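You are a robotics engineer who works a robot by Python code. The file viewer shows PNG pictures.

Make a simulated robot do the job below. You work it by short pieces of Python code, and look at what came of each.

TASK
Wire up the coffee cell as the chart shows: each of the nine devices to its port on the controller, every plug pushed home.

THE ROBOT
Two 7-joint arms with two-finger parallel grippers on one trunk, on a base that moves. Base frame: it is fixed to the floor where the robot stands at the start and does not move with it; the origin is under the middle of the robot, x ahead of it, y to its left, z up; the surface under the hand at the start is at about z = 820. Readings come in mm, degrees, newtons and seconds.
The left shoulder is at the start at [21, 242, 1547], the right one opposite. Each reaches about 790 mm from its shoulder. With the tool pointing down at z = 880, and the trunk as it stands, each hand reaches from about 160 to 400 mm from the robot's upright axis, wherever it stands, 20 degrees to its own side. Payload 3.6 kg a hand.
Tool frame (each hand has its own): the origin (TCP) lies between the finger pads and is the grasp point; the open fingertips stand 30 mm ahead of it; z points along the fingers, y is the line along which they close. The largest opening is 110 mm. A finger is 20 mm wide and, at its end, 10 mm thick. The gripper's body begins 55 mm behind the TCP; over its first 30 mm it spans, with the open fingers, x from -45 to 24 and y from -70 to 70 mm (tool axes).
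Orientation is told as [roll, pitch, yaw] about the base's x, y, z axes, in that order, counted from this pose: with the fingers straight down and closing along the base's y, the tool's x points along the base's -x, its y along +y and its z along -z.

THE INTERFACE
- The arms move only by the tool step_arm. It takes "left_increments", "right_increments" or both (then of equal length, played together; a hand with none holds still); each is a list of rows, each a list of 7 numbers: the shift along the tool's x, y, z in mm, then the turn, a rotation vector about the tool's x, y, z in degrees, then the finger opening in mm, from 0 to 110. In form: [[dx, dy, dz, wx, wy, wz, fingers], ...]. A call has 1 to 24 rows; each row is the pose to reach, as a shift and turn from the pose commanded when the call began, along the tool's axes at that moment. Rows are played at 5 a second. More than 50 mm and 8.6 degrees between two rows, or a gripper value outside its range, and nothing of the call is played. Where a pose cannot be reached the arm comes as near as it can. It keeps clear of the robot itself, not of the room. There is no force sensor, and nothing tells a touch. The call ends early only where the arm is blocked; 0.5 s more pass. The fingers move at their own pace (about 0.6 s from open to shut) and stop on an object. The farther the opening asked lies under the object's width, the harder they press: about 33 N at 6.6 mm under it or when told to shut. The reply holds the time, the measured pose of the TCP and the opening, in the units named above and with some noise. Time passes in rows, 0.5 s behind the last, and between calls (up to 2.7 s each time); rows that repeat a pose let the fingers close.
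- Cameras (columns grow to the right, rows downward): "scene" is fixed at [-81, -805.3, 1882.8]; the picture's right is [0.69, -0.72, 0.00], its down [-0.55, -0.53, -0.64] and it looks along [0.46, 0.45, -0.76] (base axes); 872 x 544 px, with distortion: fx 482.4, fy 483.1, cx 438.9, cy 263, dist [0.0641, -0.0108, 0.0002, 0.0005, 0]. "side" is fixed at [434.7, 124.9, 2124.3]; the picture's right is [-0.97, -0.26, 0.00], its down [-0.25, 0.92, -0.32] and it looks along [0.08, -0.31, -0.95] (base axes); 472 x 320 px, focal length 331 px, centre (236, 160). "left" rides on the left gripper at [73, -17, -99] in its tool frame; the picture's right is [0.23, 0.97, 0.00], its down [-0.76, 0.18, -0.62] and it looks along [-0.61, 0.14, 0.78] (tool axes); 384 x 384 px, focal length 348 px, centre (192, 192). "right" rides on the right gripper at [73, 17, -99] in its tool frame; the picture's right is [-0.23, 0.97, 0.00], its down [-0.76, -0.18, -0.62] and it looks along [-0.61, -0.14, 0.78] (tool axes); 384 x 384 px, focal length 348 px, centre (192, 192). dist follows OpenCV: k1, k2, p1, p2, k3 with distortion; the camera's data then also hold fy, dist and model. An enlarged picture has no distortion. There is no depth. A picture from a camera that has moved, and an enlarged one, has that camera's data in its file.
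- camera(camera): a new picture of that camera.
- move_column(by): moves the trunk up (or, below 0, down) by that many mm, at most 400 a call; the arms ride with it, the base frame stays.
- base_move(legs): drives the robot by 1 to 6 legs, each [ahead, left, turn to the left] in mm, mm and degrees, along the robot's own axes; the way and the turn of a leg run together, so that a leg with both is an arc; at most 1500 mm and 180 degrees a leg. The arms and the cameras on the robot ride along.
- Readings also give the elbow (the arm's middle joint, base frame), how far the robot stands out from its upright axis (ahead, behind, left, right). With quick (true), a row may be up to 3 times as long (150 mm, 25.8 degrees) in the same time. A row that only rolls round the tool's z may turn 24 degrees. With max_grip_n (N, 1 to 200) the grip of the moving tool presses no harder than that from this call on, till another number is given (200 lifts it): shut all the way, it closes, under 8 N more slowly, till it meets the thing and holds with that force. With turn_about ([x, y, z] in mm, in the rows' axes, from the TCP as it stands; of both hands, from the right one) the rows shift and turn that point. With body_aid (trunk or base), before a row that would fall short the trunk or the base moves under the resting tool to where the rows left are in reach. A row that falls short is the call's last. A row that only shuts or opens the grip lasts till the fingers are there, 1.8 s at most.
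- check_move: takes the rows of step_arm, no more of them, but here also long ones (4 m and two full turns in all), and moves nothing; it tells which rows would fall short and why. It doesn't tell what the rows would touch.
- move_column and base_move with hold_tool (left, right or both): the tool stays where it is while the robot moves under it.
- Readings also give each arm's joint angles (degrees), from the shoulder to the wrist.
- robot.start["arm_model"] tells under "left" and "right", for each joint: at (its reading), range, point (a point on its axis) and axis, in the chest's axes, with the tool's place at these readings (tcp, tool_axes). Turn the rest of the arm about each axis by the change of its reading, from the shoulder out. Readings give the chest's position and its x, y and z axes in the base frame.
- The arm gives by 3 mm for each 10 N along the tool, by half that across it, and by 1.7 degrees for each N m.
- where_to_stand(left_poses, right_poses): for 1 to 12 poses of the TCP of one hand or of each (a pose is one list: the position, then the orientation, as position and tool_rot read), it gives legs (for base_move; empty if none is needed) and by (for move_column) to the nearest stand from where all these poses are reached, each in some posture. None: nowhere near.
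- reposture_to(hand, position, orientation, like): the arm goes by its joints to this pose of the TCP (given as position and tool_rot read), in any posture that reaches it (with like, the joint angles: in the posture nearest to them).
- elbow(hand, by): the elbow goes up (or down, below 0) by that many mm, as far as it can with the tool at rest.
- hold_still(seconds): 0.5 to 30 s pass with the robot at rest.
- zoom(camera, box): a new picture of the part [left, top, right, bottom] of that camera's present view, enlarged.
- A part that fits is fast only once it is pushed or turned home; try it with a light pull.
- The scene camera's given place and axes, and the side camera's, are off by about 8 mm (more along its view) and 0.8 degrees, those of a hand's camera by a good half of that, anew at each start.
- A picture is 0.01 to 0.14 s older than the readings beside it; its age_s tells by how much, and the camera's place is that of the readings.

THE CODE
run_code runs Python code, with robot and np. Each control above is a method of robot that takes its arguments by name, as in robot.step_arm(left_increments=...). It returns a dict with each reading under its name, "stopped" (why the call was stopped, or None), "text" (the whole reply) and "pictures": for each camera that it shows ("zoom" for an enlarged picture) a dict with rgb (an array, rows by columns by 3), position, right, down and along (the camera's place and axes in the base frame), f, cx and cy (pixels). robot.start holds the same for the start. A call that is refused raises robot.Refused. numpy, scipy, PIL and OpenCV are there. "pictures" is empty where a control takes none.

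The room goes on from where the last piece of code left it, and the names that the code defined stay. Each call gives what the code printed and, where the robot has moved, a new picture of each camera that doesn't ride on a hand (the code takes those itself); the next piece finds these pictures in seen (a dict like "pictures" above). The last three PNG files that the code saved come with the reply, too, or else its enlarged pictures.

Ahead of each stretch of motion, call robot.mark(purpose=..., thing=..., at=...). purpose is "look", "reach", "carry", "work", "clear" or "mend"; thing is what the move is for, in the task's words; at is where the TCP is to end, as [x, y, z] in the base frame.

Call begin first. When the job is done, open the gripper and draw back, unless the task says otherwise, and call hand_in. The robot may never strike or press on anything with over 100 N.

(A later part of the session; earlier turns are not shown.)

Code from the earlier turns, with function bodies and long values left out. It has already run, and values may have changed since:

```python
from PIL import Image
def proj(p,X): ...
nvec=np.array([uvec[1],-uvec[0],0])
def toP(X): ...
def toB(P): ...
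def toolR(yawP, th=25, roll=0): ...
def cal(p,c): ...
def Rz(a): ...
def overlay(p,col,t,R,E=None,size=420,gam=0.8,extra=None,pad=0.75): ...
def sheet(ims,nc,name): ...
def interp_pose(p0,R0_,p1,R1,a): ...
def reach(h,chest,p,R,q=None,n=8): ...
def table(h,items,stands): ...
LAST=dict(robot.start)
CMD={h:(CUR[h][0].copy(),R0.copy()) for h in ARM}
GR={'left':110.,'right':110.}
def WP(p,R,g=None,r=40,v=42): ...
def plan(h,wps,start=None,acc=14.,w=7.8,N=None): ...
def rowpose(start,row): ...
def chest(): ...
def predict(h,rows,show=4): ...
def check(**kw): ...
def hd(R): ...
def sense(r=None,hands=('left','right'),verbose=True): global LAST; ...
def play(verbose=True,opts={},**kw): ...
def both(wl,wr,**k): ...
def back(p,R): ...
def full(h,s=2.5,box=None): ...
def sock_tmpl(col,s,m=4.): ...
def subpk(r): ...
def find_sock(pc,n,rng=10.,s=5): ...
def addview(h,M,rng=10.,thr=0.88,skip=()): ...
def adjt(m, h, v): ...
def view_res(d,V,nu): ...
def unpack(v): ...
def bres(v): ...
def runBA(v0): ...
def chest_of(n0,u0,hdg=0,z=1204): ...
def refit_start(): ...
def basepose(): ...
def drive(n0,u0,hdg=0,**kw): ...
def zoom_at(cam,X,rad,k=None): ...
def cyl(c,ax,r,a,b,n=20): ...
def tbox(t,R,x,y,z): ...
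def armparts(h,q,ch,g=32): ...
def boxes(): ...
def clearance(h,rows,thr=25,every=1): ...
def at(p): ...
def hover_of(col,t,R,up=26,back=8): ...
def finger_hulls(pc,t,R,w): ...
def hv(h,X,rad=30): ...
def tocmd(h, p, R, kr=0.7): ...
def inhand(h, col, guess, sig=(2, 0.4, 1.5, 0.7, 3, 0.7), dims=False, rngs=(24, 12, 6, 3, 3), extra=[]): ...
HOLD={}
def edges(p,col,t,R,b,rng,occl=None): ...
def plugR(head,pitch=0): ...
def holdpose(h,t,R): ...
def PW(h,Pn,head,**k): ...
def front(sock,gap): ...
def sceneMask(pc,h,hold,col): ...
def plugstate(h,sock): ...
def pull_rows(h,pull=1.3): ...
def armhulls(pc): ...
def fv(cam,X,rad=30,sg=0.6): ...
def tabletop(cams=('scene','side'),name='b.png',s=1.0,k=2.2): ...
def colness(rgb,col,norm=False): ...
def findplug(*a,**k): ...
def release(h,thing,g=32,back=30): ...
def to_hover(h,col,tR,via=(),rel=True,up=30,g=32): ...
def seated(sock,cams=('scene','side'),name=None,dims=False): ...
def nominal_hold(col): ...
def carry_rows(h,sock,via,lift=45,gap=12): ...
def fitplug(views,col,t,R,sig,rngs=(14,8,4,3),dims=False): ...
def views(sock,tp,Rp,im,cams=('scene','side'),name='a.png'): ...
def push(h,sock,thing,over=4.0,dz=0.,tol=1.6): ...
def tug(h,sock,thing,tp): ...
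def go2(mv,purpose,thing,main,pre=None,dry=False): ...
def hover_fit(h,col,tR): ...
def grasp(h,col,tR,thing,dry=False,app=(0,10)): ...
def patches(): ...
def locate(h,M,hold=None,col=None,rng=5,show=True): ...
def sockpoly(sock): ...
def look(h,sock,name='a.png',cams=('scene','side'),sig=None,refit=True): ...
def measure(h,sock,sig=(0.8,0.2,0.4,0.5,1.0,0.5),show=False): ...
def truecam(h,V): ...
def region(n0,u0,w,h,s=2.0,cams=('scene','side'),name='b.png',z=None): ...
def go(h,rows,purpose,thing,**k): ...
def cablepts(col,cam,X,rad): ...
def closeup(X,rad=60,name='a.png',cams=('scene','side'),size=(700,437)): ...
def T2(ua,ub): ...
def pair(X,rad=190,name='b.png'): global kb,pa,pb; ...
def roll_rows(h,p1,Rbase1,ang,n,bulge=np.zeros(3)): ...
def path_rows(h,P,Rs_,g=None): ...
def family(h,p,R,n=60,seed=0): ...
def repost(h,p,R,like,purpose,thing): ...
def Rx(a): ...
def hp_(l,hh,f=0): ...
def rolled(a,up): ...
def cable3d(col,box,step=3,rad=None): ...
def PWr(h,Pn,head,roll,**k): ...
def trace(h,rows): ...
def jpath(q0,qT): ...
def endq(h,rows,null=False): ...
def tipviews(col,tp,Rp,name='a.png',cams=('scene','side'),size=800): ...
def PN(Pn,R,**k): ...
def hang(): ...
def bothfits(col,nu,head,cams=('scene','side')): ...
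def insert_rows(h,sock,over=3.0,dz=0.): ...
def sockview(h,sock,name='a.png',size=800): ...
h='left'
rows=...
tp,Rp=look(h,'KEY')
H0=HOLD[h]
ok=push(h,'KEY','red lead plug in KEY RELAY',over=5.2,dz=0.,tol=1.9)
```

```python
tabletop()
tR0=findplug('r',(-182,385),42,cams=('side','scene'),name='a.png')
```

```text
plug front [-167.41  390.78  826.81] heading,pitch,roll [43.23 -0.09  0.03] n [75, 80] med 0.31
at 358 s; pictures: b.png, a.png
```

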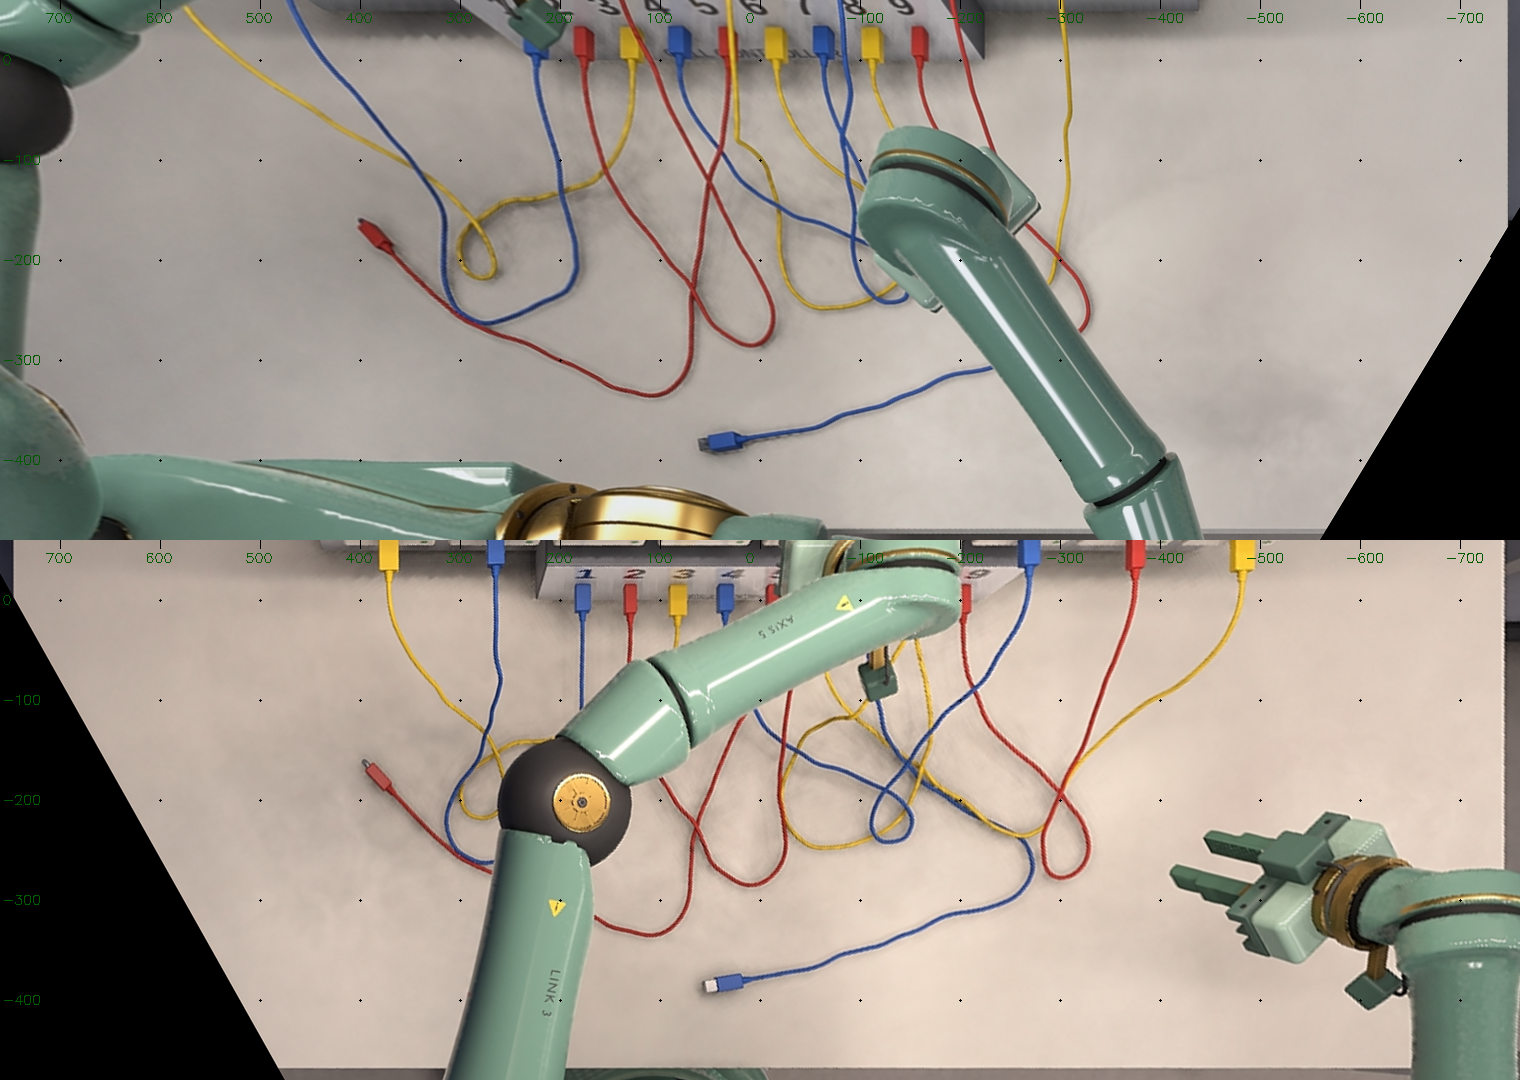

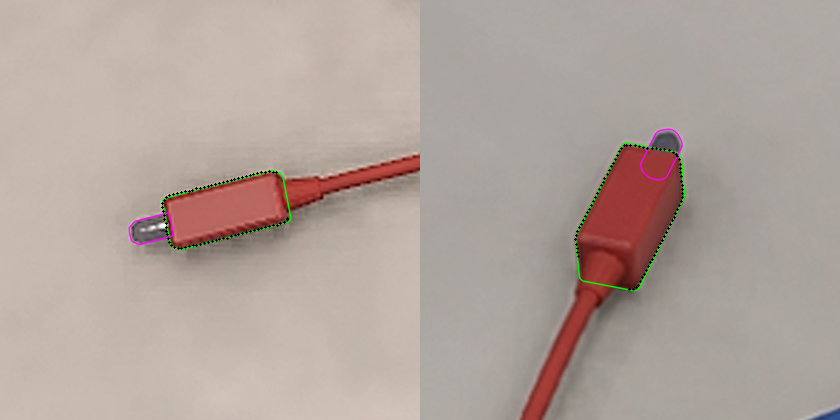

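```python
g0=GR[h]
via=[WP(toB([-140,60,1075]),toolR(5),r=60,v=45),WP(toB([-225,310,1015]),toolR(36),r=60,v=45)]
rows=to_hover(h,'r',tR0,via=via,rel=True,up=30,g=27)
print(len(rows)); trace(h,rows[::3]); go(h,rows,'reach','red lead plug for HATCH LIGHTS',dry=True); GR[h]=g0
```

```text
17
[101.  -3. -94.  61. 101. -92.  94.] [-260.  245. 1215.] [-107.   -0. 1207.] 0.0
[ 105.    4.  -93.   78.  105. -100.  108.] [-258.  285. 1238.] [-150.   16. 1238.] 0.0
[ 112.   21.  -99.  111.  109. -105.  134.] [-275.  379. 1269.] [-236.   94. 1235.] 0.0
[ 114.   40. -107.  128.  107. -106.  148.] [-321.  474. 1264.] [-270.  195. 1206.] 0.0
[ 104.   58. -110.  132.   94. -106.  149.] [-380.  543. 1212.] [-274.  282. 1144.] 0.0
[  87.   59. -106.  121.   77.  -97.  144.] [-389.  546. 1158.] [-252.  311. 1059.] 0.0
left 18 rows; ik err 0.0 q [  73.   60.  -91.  120.   76. -103.  142.] {('fing', 'KEY'): (8.1, 0), ('fing', 'plugKEY'): (-5.6, 0)}
every row is in reach
at 358 s; pictures: scene, side
```

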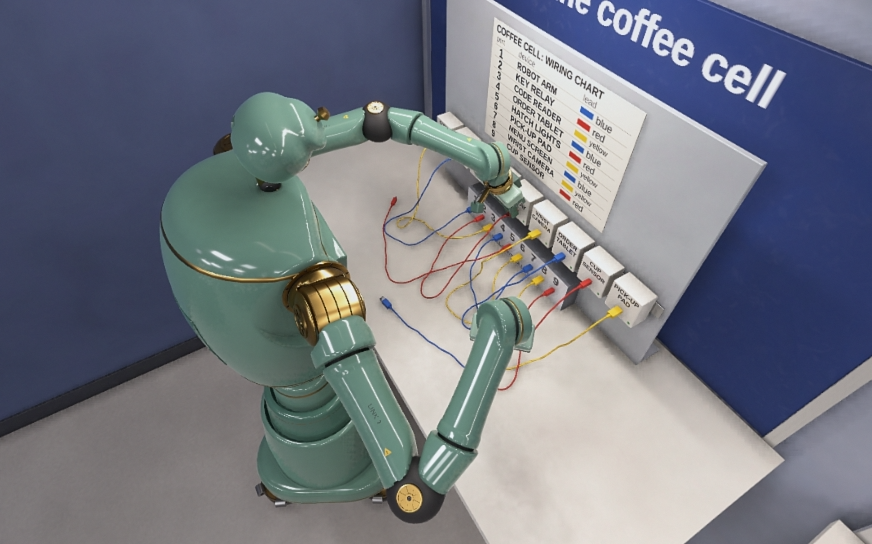

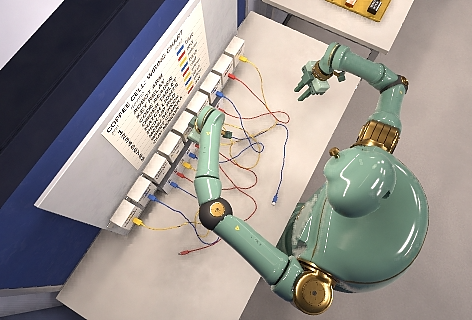

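```python
rows=to_hover(h,'r',tR0,via=via,rel=True,up=30,g=27)
go(h,rows,'reach','red lead plug for HATCH LIGHTS')
ims=seated('KEY')
tR,im=hover_fit(h,'r',tR0)
sheet(ims+[im],3,'a.png')
pair(toB([-200,300,860]),110,'b.png')
```

```text
left 18 rows; ik err 0.0 q [  73.   60.  -91.  120.   76. -103.  142.] {('fing', 'KEY'): (8.1, 0), ('fing', 'plugKEY'): (-5.6, 0)}
left at [-193.35  367.23  878.51] [43.49 25.04  0.39] | cam-cmd [ 0.23  0.83 -0.88] [0.35 0.04 0.43] | read-cmd [ 0.08 -0.86 -2.59] w 27.1 q [ 100.   55. -123.  120.   76.  -88.  147.] elbow [-369.  535. 1189.]
KEY seat offset [ 0.08 -0.09  0.15  0.51 -0.5   0.65 -0.    0.    0.  ] sd [0.13 0.15 0.21] n [109, 77]
hover fit (plug frame) [ 3.32  0.6   0.05 -0.03 -0.22 -0.51] n [142] 0.35
at 362 s; pictures: scene, side, a.png, b.png
```

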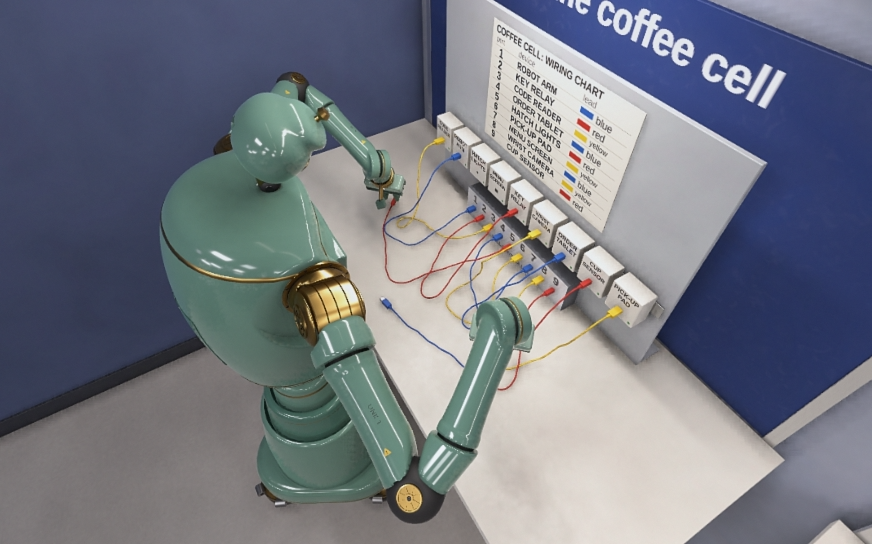

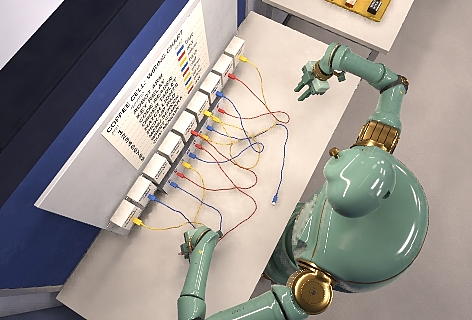

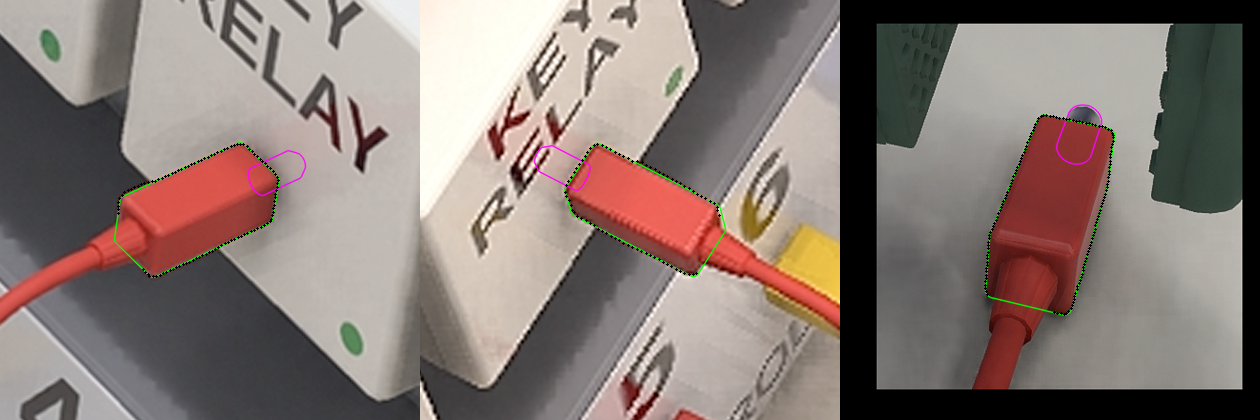

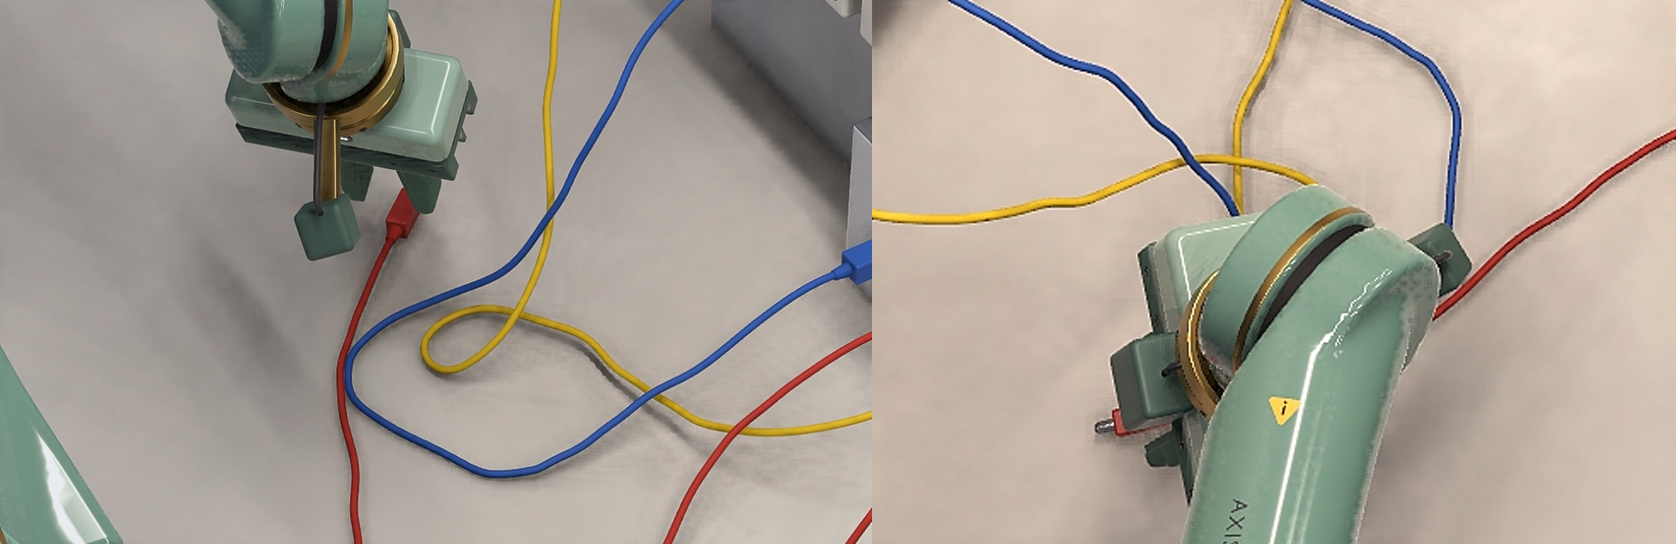

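```python
im=grasp(h,'r',tR,'red lead plug for HATCH LIGHTS')
Image.fromarray(im).save('a.png')
rows=carry_rows(h,'HATCH',[PW(h,[-210,395,985],38,r=60,v=40),PW(h,[-205,230,1050],10,r=60,v=45),PW(h,[-100,184,1013],1,r=20,v=38)],lift=50)
print(len(rows)); trace(h,rows[::3]); go(h,rows,'carry','red lead plug for HATCH LIGHTS',dry=True)
```

```text
left 6 rows; ik err 0.0 q [ 68.  59. -88. 116.  71. -98. 137.] {('fing', 'table'): (0.8, 4)}
left at [-185.56  374.14  852.59] [42.62 25.11 -0.13] | cam-cmd [ 0.26  0.22 -0.58] [ 0.19 -0.12  0.14] | read-cmd [ 0.45  0.07 -1.07] w 10.5 q [  96.   54. -123.  116.   71.  -84.  144.] elbow [-369.  530. 1179.]
hold vs nominal [-0.11  0.11  0.44  0.05  0.03 -0.42] n [28] 0.24
16
[  88.   57. -112.  117.   72.  -89.  141.] [-383.  542. 1157.] [-245.  320. 1033.] 0.0
[  94.   65. -103.  128.   87. -103.  141.] [-412.  564. 1184.] [-265.  323. 1119.] 0.0
[ 106.   61.  -97.  139.  107. -114.  142.] [-396.  553. 1222.] [-303.  279. 1210.] 0.0
[ 107.   43.  -92.  129.  108. -110.  128.] [-324.  485. 1237.] [-273.  200. 1234.] 0.0
[  97.   34.  -88.  106.   98. -102.  105.] [-296.  446. 1198.] [-180.  181. 1208.] 0.0
[ 95.  30. -85.  93.  96. -99.  95.] [-286.  425. 1188.] [-130.  181. 1205.] 0.0
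left 17 rows; ik err 0.0 q [  95.   30.  -85.   93.   96. -100.   95.] {('fing', 'table'): (8.5, 0)}
every row is in reach
at 363 s; pictures: scene, side, a.png
```

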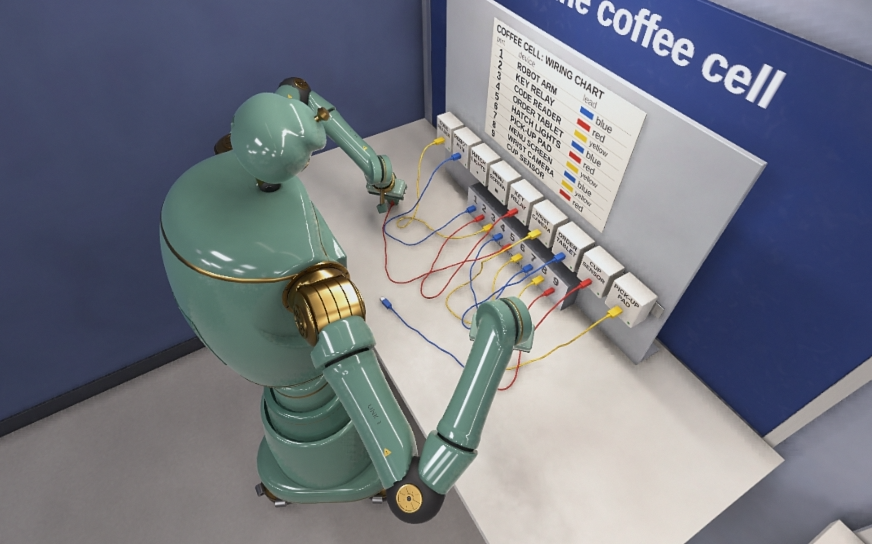

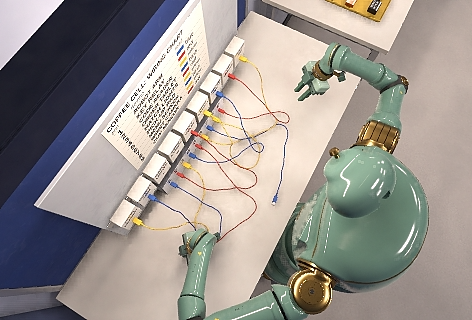

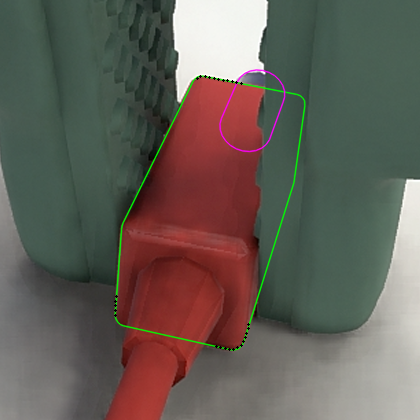

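```python
rows=carry_rows(h,'HATCH',[PW(h,[-195,395,990],38,r=60,v=40),PW(h,[-180,235,1050],10,r=60,v=45),PW(h,[-100,184,1013],1,r=20,v=38)],lift=50)
go(h,rows,'carry','red lead plug for HATCH LIGHTS')
tp,Rp=look(h,'HATCH'); tipviews('r',tp,Rp,'b.png')
```

```text
left 17 rows; ik err 0.0 q [  94.   30.  -84.   93.   96. -100.   95.] {('fing', 'table'): (8.0, 0)}
left at [ -48.79  182.15 1031.26] [ 0.62 25.16  0.13] | cam-cmd [ 0.9   0.08 -1.81] [ 0.13 -0.16  0.25] | read-cmd [ 0.66 -0.54 -2.37] w 10.5 q [ 106.   29. -101.   93.   98.  -86.   94.] elbow [-287.  423. 1237.]
locate [('ROBOTled', 0.98), ('ROBOTt1', 0.98), ('ROBOTt2', 0.98), ('HATCHled', 0.99), ('MENUt1', 0.99), ('P1d', 0.98), ('P2d', 0.98)] shift(n,u,z) [-1.95  0.15  1.03] [-0.03  0.05 -0.04] sd [0.1  0.14 0.06] res 1.2
in-hand change [-0.31 -0.07  0.43  0.12 -1.05  0.11] n [29] med 0.57
HATCH front-socket [-23.44  -0.91   0.81] tip [-13.94  -0.85   1.  ] yaw,pitch(up),roll [0.32 1.13 0.25] | est-cmd [-1.1   0.45 -0.78]
at 367 s; pictures: scene, side, a.png, b.png
```

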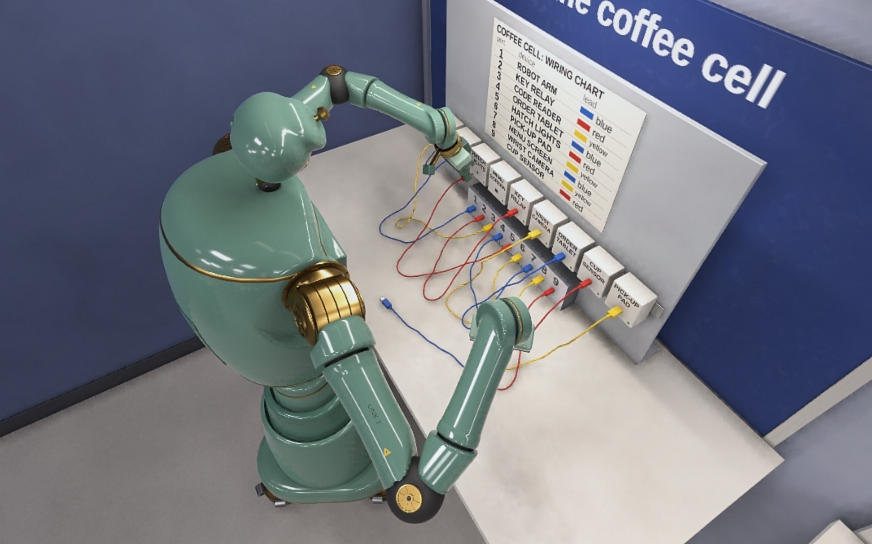

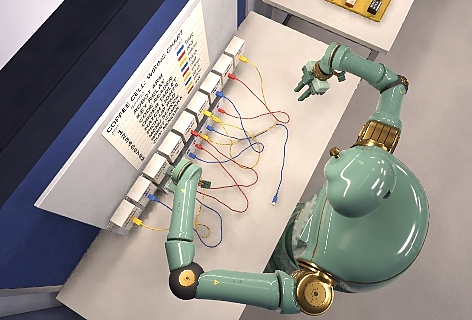

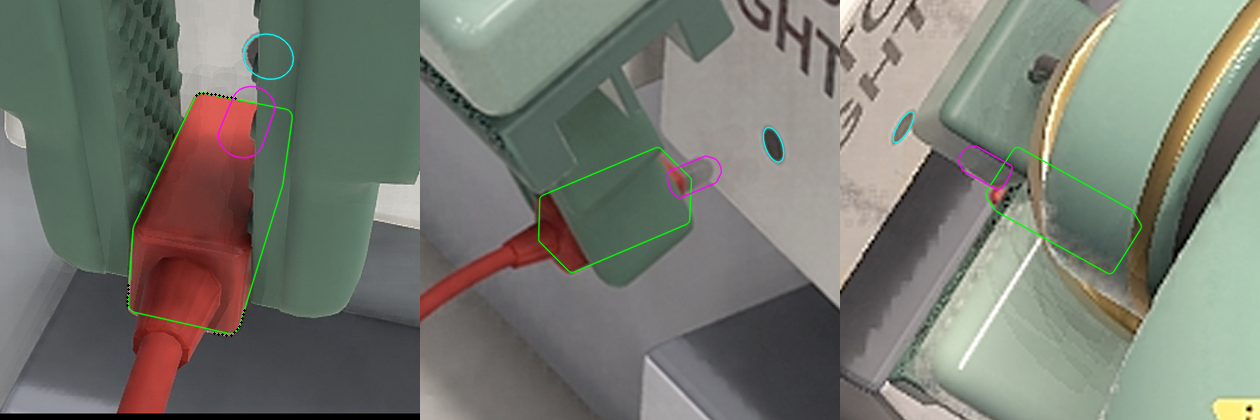

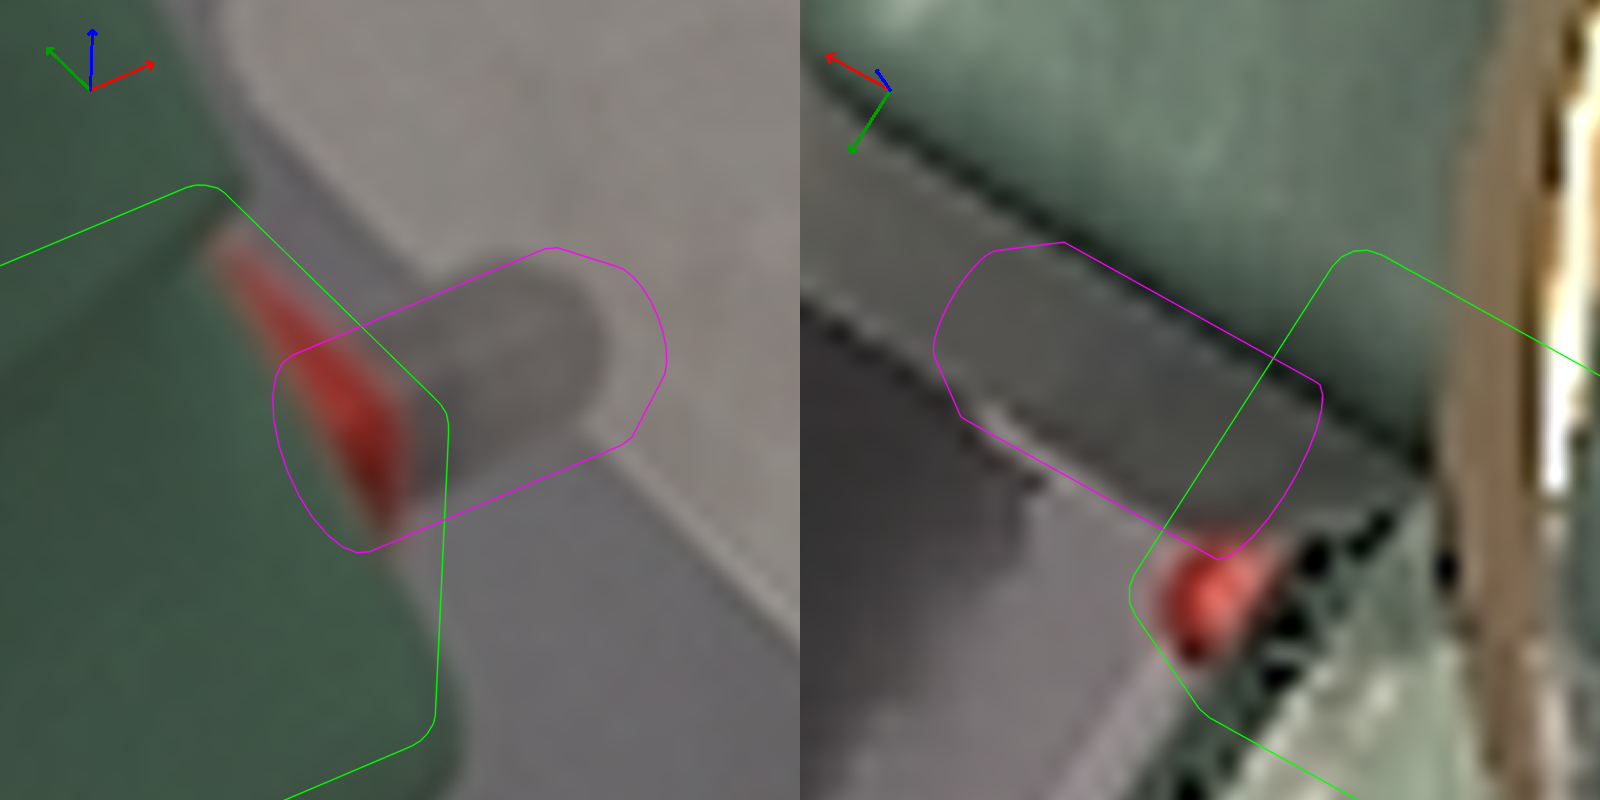

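```python
H0=HOLD[h]; HOLD[h]=(H0[0]+H0[1]@np.array([-1.1,0.25,0.45]),H0[1])
tp,Rp=plugstate(h,'HATCH')
ims=[]
for cam in ('scene','side'):
    z=zoom_at(cam,tp,30); pc=cal(z,cam); ims.append(overlay(pc,'r',tp+Rp[:,0]*0,Rp,None,1600,pad=1.15,extra=[(proj(pc,sockpoly('HATCH')),(0,255,255))]))
Image.fromarray(np.hstack([ims[0][300:1000,800:1600],ims[1][300:1000,100:900]])).save('a.png')
sockview(h,'HATCH','b.png')
```

```text
HATCH front-socket [-24.55  -0.66   1.24] tip [-15.05  -0.61   1.43] yaw,pitch(up),roll [0.32 1.13 0.25] | est-cmd [-1.1   0.45 -0.78]
px per mm (u,z) 18.05754801374013 16.129622416403613
at 367 s; pictures: a.png, b.png
```

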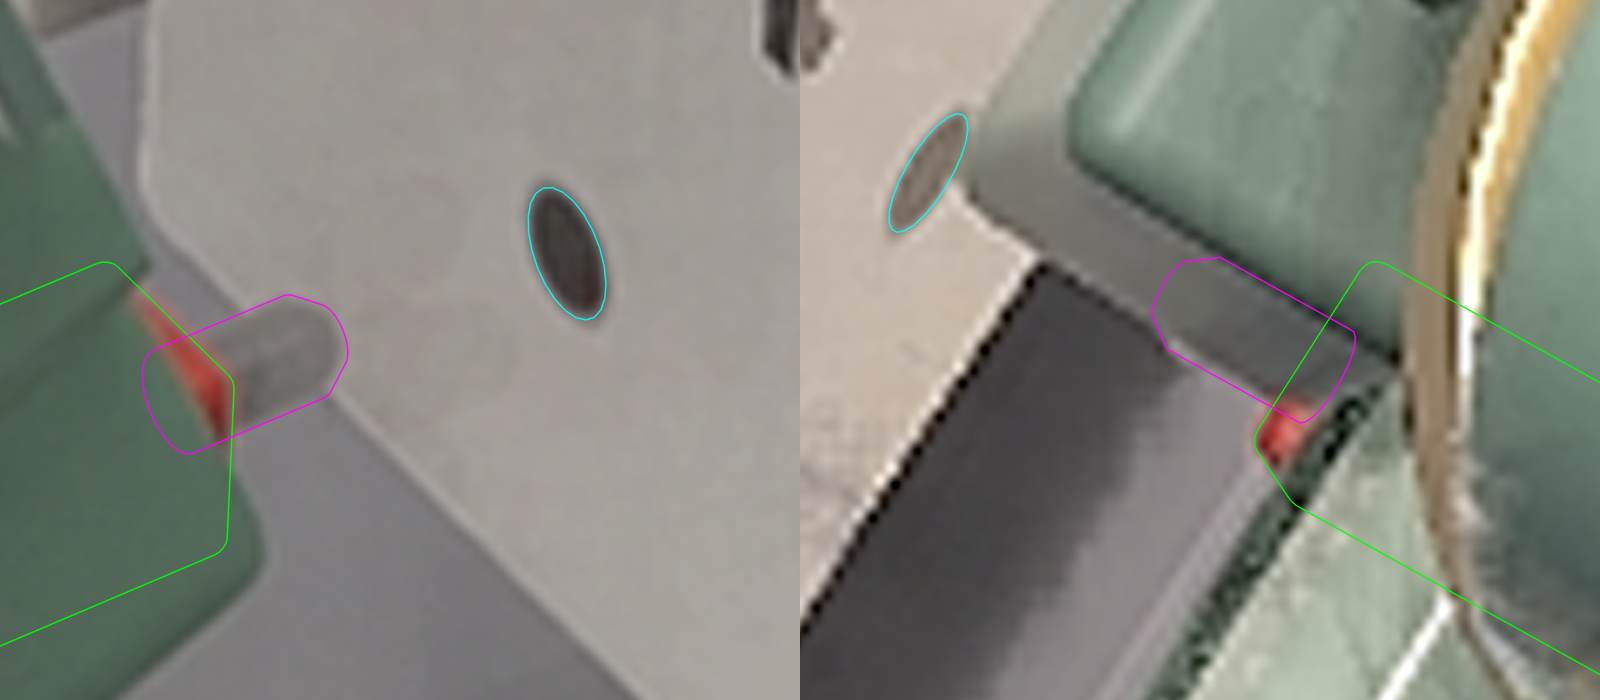

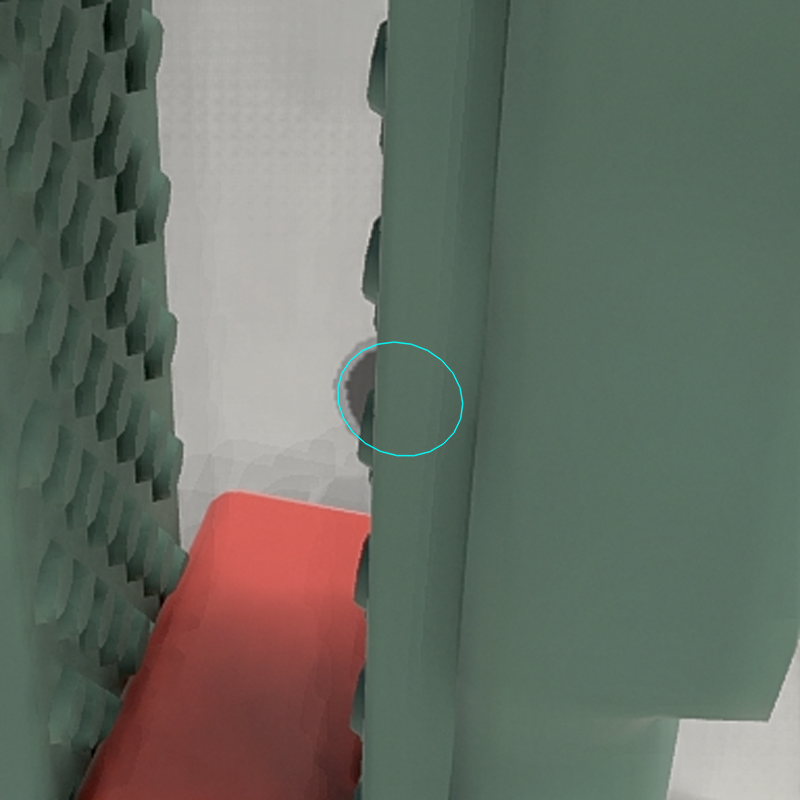

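```python
ok=push(h,'HATCH','red lead plug in HATCH LIGHTS',over=5.0,dz=0.,tol=1.9); print(ok)
tabletop()
```

```text
left 8 rows; ik err 0.0 q [ 95.  27. -85.  84.  96. -97.  87.] {('fing', 'HATCH'): (-1.5, 6)}
in-hand change [ 0.53 -0.19 -0.02  0.02 -0.52  0.28] n [29] med 0.33
HATCH front-socket [ 0.47 -0.36 -0.02] tip [ 9.97 -0.28 -0.05] yaw,pitch(up),roll [ 0.45 -0.23  0.17] | est-cmd [-5.82  0.14 -0.43]
arm gave [-4.71 -0.31  0.34]
in-hand change [ 0.56 -0.19 -0.02  0.03 -0.57  0.27] n [29] med 0.31
HATCH front-socket [ 0.5  -0.4  -0.08] tip [10.   -0.31 -0.03] yaw,pitch(up),roll [0.56 0.27 0.25] | est-cmd [ 0.19  0.33 -1.04]
plug moved [ 0.03 -0.04 -0.06] arm gave [ 1.29 -0.13 -0.26]
FAST
True
at 369 s; pictures: scene, side, a.png, b.png
```

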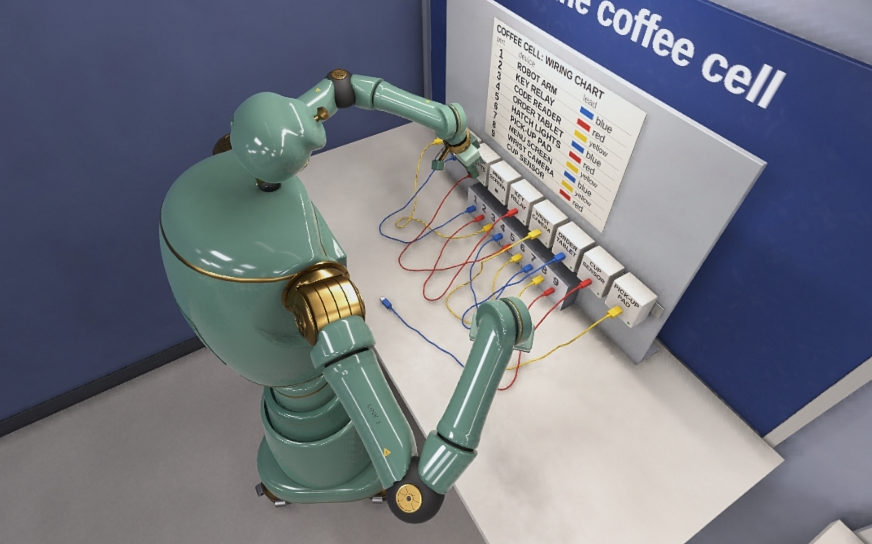

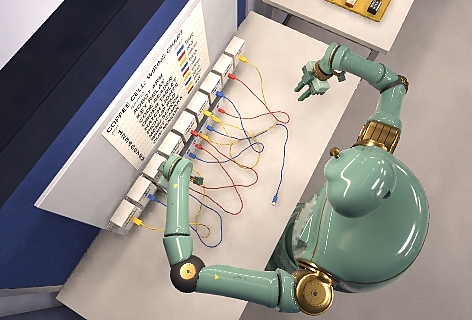

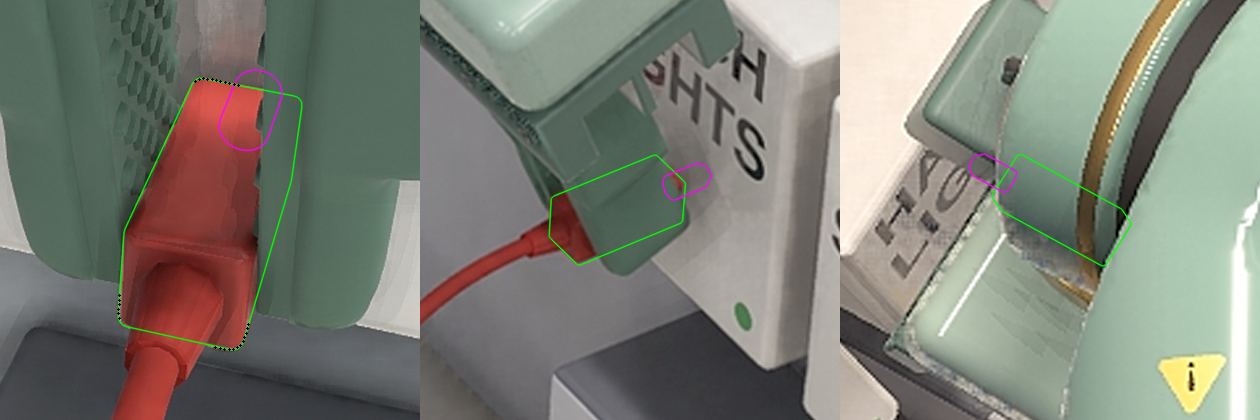

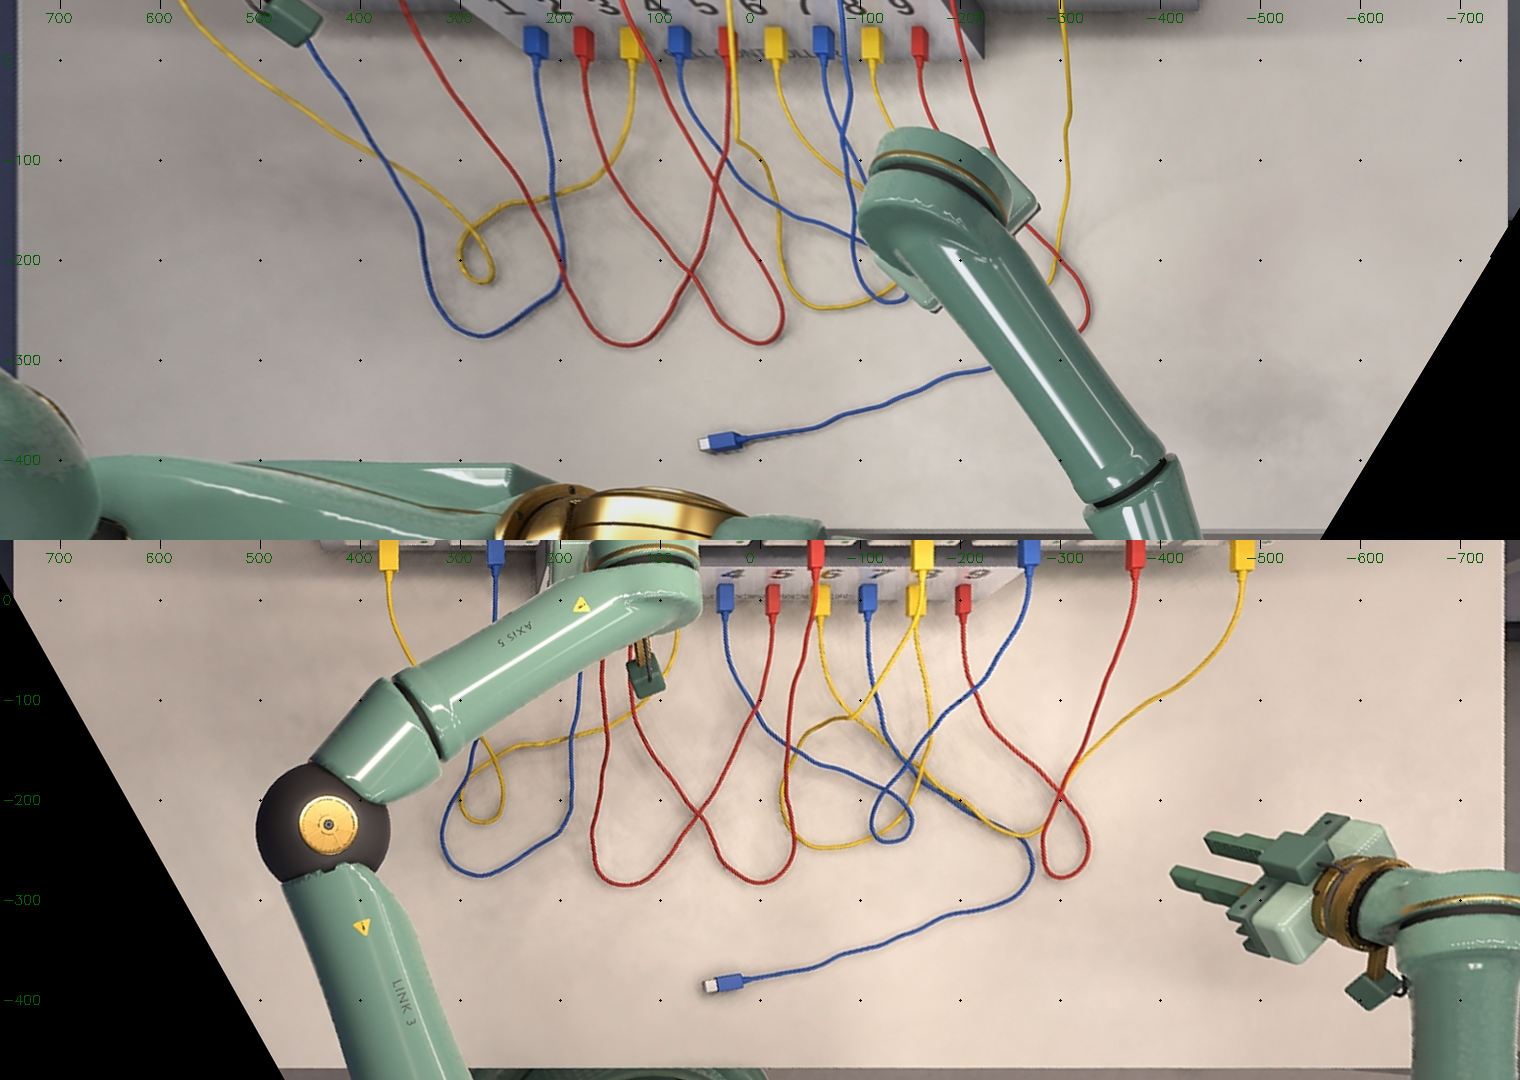

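```python
tR0=findplug('b',(-384,36),98,cams=('side','scene'),name='a.png')
bothfits('b',*tR0) if False else None
pair(toB([-190,-140,850]),120,'b.png')
print(toP(CMD['right'][0]), LAST['right_joint angles'])
```

```text
plug front [-384.96   44.96  827.33] heading,pitch,roll [99.32 -0.01 -0.07] n [55, 110] med 0.28
[-290. -320. 1060.] [-3.5, 64.4, 34.5, 133.0, 132.2, -121.1, 29.7]
at 369 s; pictures: a.png, b.png
```

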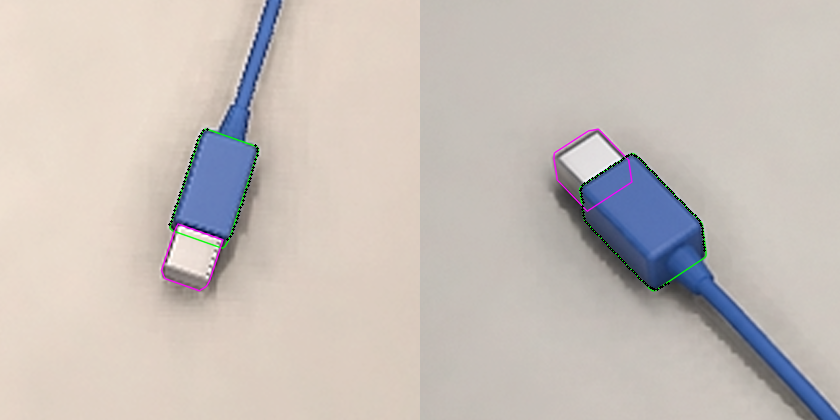

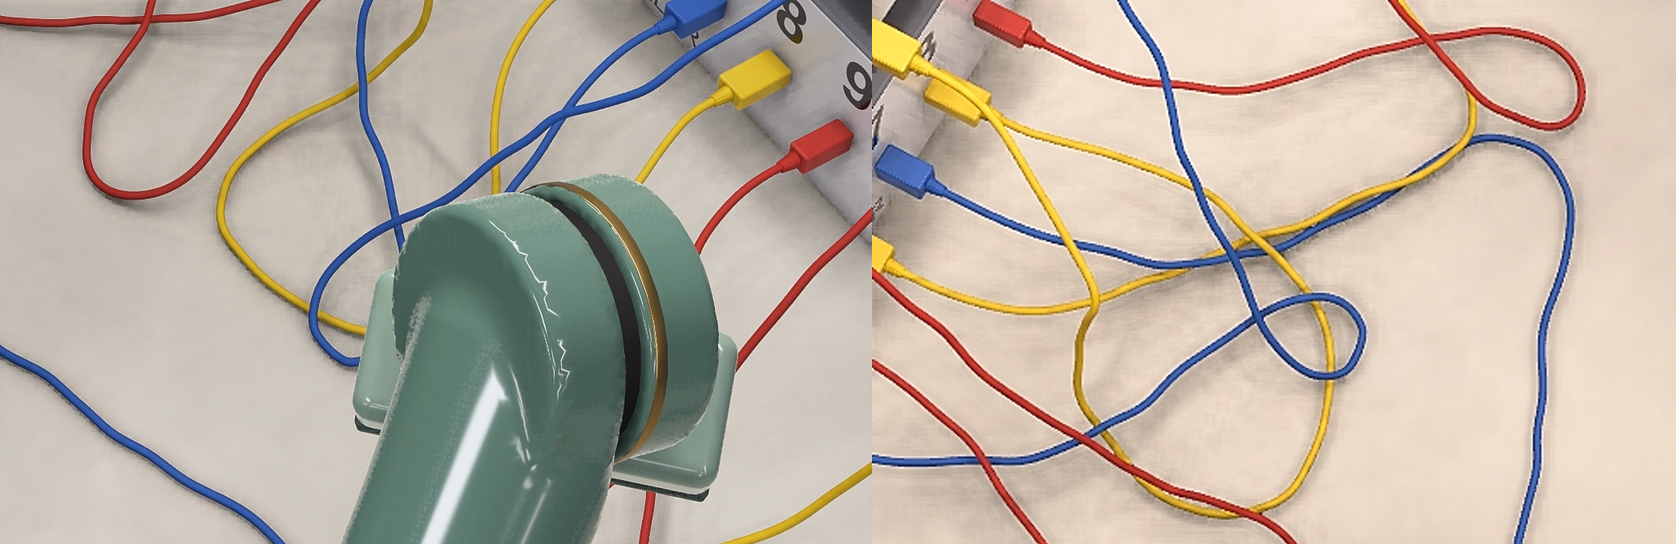

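```python
gl,gr=GR['left'],GR['right']
def lastmoves():
    pre,w0=release('left','',30)
    wl=[w0,WP(toB([-130,215,1090]),toolR(-3),r=50,v=45),WP(toB([-240,440,1110]),toolR(-25),v=45)]
    hp,hR=hover_of('b',*tR0)
    wr=[WP(toB([-290,-130,985]),toolR(72),g=30,r=60,v=45),WP(hp+[0,0,28],hR,g=30,r=25),WP(hp,hR,v=22)]
    return both(wl,wr)
mv=lastmoves(); print(len(mv['left'])); trace('right',mv['right'][::2]); trace('left',mv['left'][::4])
go2(mv,'reach','blue lead plug for MENU SCREEN','right',pre=True,dry=True); GR['left'],GR['right']=gl,gr
```

```text
13
[  -8.   67.   36.  134.  130. -116.   27.] [-575. -483. 1093.] [-346. -371. 1230.] 0.0
[  -3.   73.   22.  138.  123. -103.   22.] [-558. -490. 1114.] [-338. -329. 1210.] 0.0
[ 31.  69. -22. 141. 113. -98.  24.] [-497. -477. 1100.] [-325. -258. 1179.] 0.0
[  40.   54.  -39.  142.  106. -106.   27.] [-445. -432. 1046.] [-324. -189. 1146.] 1.0
[  41.   44.  -52.  142.   98. -109.   27.] [-422. -388. 1008.] [-342. -129. 1110.] 5.1
[  40.   34.  -63.  139.   90. -109.   23.] [-412. -342.  977.] [-364.  -75. 1077.] 0.0
[  38.   34.  -66.  136.   84. -105.   17.] [-423. -340.  968.] [-366.  -69. 1052.] 0.0
[103.  28. -96.  87. 100. -89.  88.] [-280.  413. 1225.] [-105.  183. 1212.] 0.0
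[111.  44. -94. 114. 107. -97.  97.] [-330.  490. 1253.] [-205.  229. 1260.] 0.0
[109.  77. -87. 128. 115. -95.  64.] [-472.  592. 1221.] [-278.  384. 1275.] 0.0
[107.  93. -82. 126. 125. -95.  38.] [-558.  607. 1206.] [-313.  474. 1282.] 0.0
left 15 rows; ik err 0.0 q [ 95.  93. -70. 126. 125. -94.  38.] {('fing', 'HATCH'): (4.7, 0), ('fing', 'plugHATCH'): (-6.5, 0)}
right 15 rows; ik err 149.4 q [-64. 145.  46. 139.  56. -41.  43.] {}
every row is in reach
at 369 s; pictures: scene, side
```

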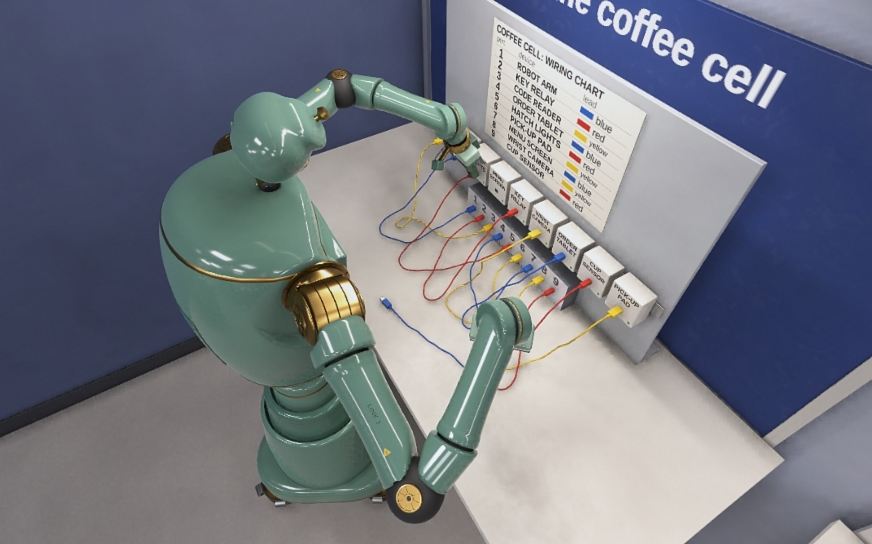

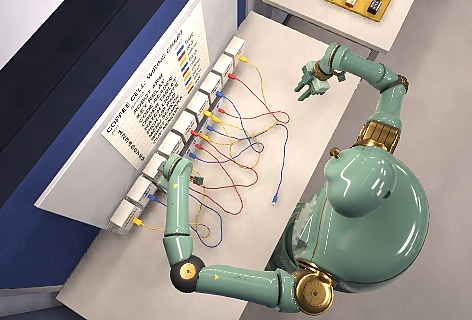

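```python
def lastmoves():
    pre,w0=release('left','',30)
    wl=[w0,WP(toB([-130,215,1090]),toolR(-3),r=50,v=45),WP(toB([-240,440,1110]),toolR(-25),v=45)]
    hp,hR=hover_of('b',*tR0)
    wr=[WP(toB([-262,-110,975]),toolR(78),g=30,r=70,v=45),WP(hp+[0,0,24]+nvec*6,hR,g=30,r=25),WP(hp,hR,v=22)]
    return both(wl,wr)
mv=lastmoves(); print(len(mv['left'])); trace('right',mv['right'])
go2(mv,'reach','blue lead plug for MENU SCREEN','right',pre=True,dry=True); GR['left'],GR['right']=gl,gr
```

```text
13
[  -7.   67.   36.  134.  130. -115.   27.] [-574. -484. 1093.] [-345. -371. 1229.] 0.0
[  -7.   71.   31.  135.  127. -108.   23.] [-569. -488. 1107.] [-339. -355. 1222.] 0.0
[ -2.  77.  19. 137. 121. -97.  19.] [-553. -495. 1133.] [-330. -328. 1209.] 0.0
[ 28.  79. -17. 137. 116. -90.  17.] [-520. -493. 1145.] [-317. -293. 1193.] 0.0
[  37.   67.  -27.  137.  114. -100.   21.] [-480. -470. 1094.] [-304. -256. 1177.] 0.0
[  43.   58.  -36.  136.  111. -103.   22.] [-448. -446. 1068.] [-293. -220. 1160.] 0.0
[  46.   52.  -44.  135.  107. -104.   21.] [-427. -424. 1050.] [-294. -184. 1142.] 0.0
[  46.   48.  -50.  136.  103. -104.   21.] [-414. -406. 1036.] [-305. -153. 1125.] 0.0
[  46.   44.  -56.  138.   98. -103.   21.] [-406. -389. 1022.] [-323. -125. 1108.] 0.0
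[  46.   40.  -63.  138.   94. -103.   22.] [-399. -368. 1008.] [-342.  -98. 1092.] 0.0
[  46.   36.  -68.  138.   89. -103.   21.] [-396. -351.  995.] [-357.  -76. 1076.] 0.0
[  44.   35.  -71.  137.   85. -101.   19.] [-403. -347.  987.] [-364.  -69. 1059.] 0.0
[ 43.  36. -72. 136.  83. -99.  18.] [-405. -348.  986.] [-366.  -69. 1052.] 0.0
left 15 rows; ik err 0.0 q [ 95.  93. -70. 126. 125. -94.  38.] {('fing', 'HATCH'): (4.7, 0), ('fing', 'plugHATCH'): (-6.5, 0)}
right 15 rows; ik err 149.4 q [-64. 145.  46. 139.  56. -41.  43.] {}
every row is in reach
at 369 s; pictures: scene, side
```

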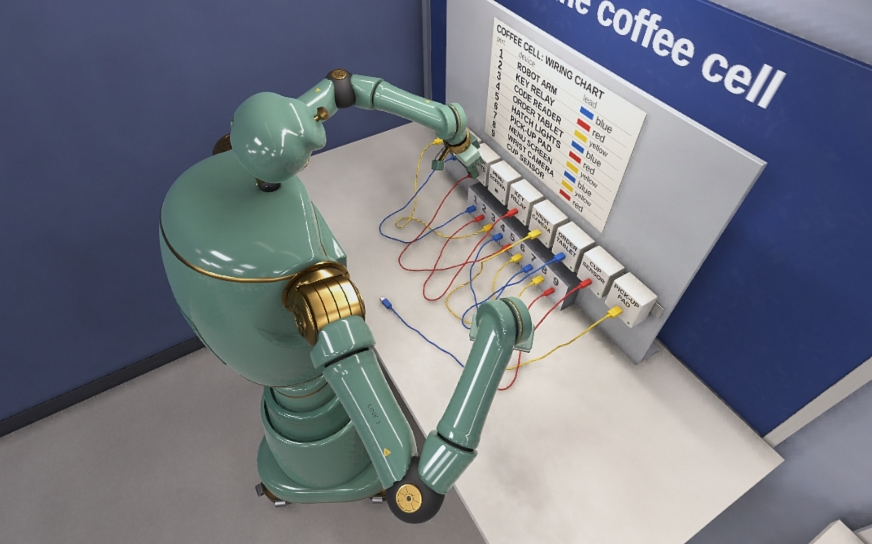

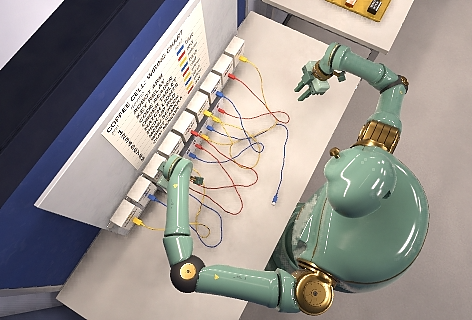

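```python
mv=lastmoves()
go2(mv,'reach','blue lead plug for MENU SCREEN','right',pre=True)
h='right'
ims=seated('HATCH')
tR,im=hover_fit(h,'b',tR0)
sheet(ims+[im],3,'a.png')
```

```text
left 15 rows; ik err 0.0 q [ 95.  93. -70. 126. 125. -94.  38.] {('fing', 'HATCH'): (4.7, 0), ('fing', 'plugHATCH'): (-6.5, 0)}
right 15 rows; ik err 149.4 q [-64. 145.  46. 139.  56. -41.  43.] {}
left at [-238.06  438.59 1108.89] [-24.52  25.06   0.16] | cam-cmd [ 1.53 -1.85 -1.11] [ 0.08 -0.14  0.55] | read-cmd [-0.72 -2.27 -1.4 ] w 30.0 q [116.  93. -91. 126. 124. -96.  39.] elbow [-556.  609. 1206.]
right at [-380.57    9.45  878.86] [99.45 24.89 -0.17] | cam-cmd [-1.43 -0.46 -0.44] [-0.11 -0.08  0.06] | read-cmd [ 0.1  -0.24 -1.2 ] w 29.8 q [  21.   25.  -49.  136.   88. -125.   16.] elbow [-487. -298.  921.]
HATCH seat offset [-0.12 -0.34  0.23 -1.31  0.05  1.02 -0.   -0.   -0.  ] sd [0.14 0.16 0.21] n [100, 81]
hover fit (plug frame) [ 0.6   0.33 -0.76 -0.2  -0.32  0.04] n [154] 0.26
at 373 s; pictures: scene, side, a.png
```

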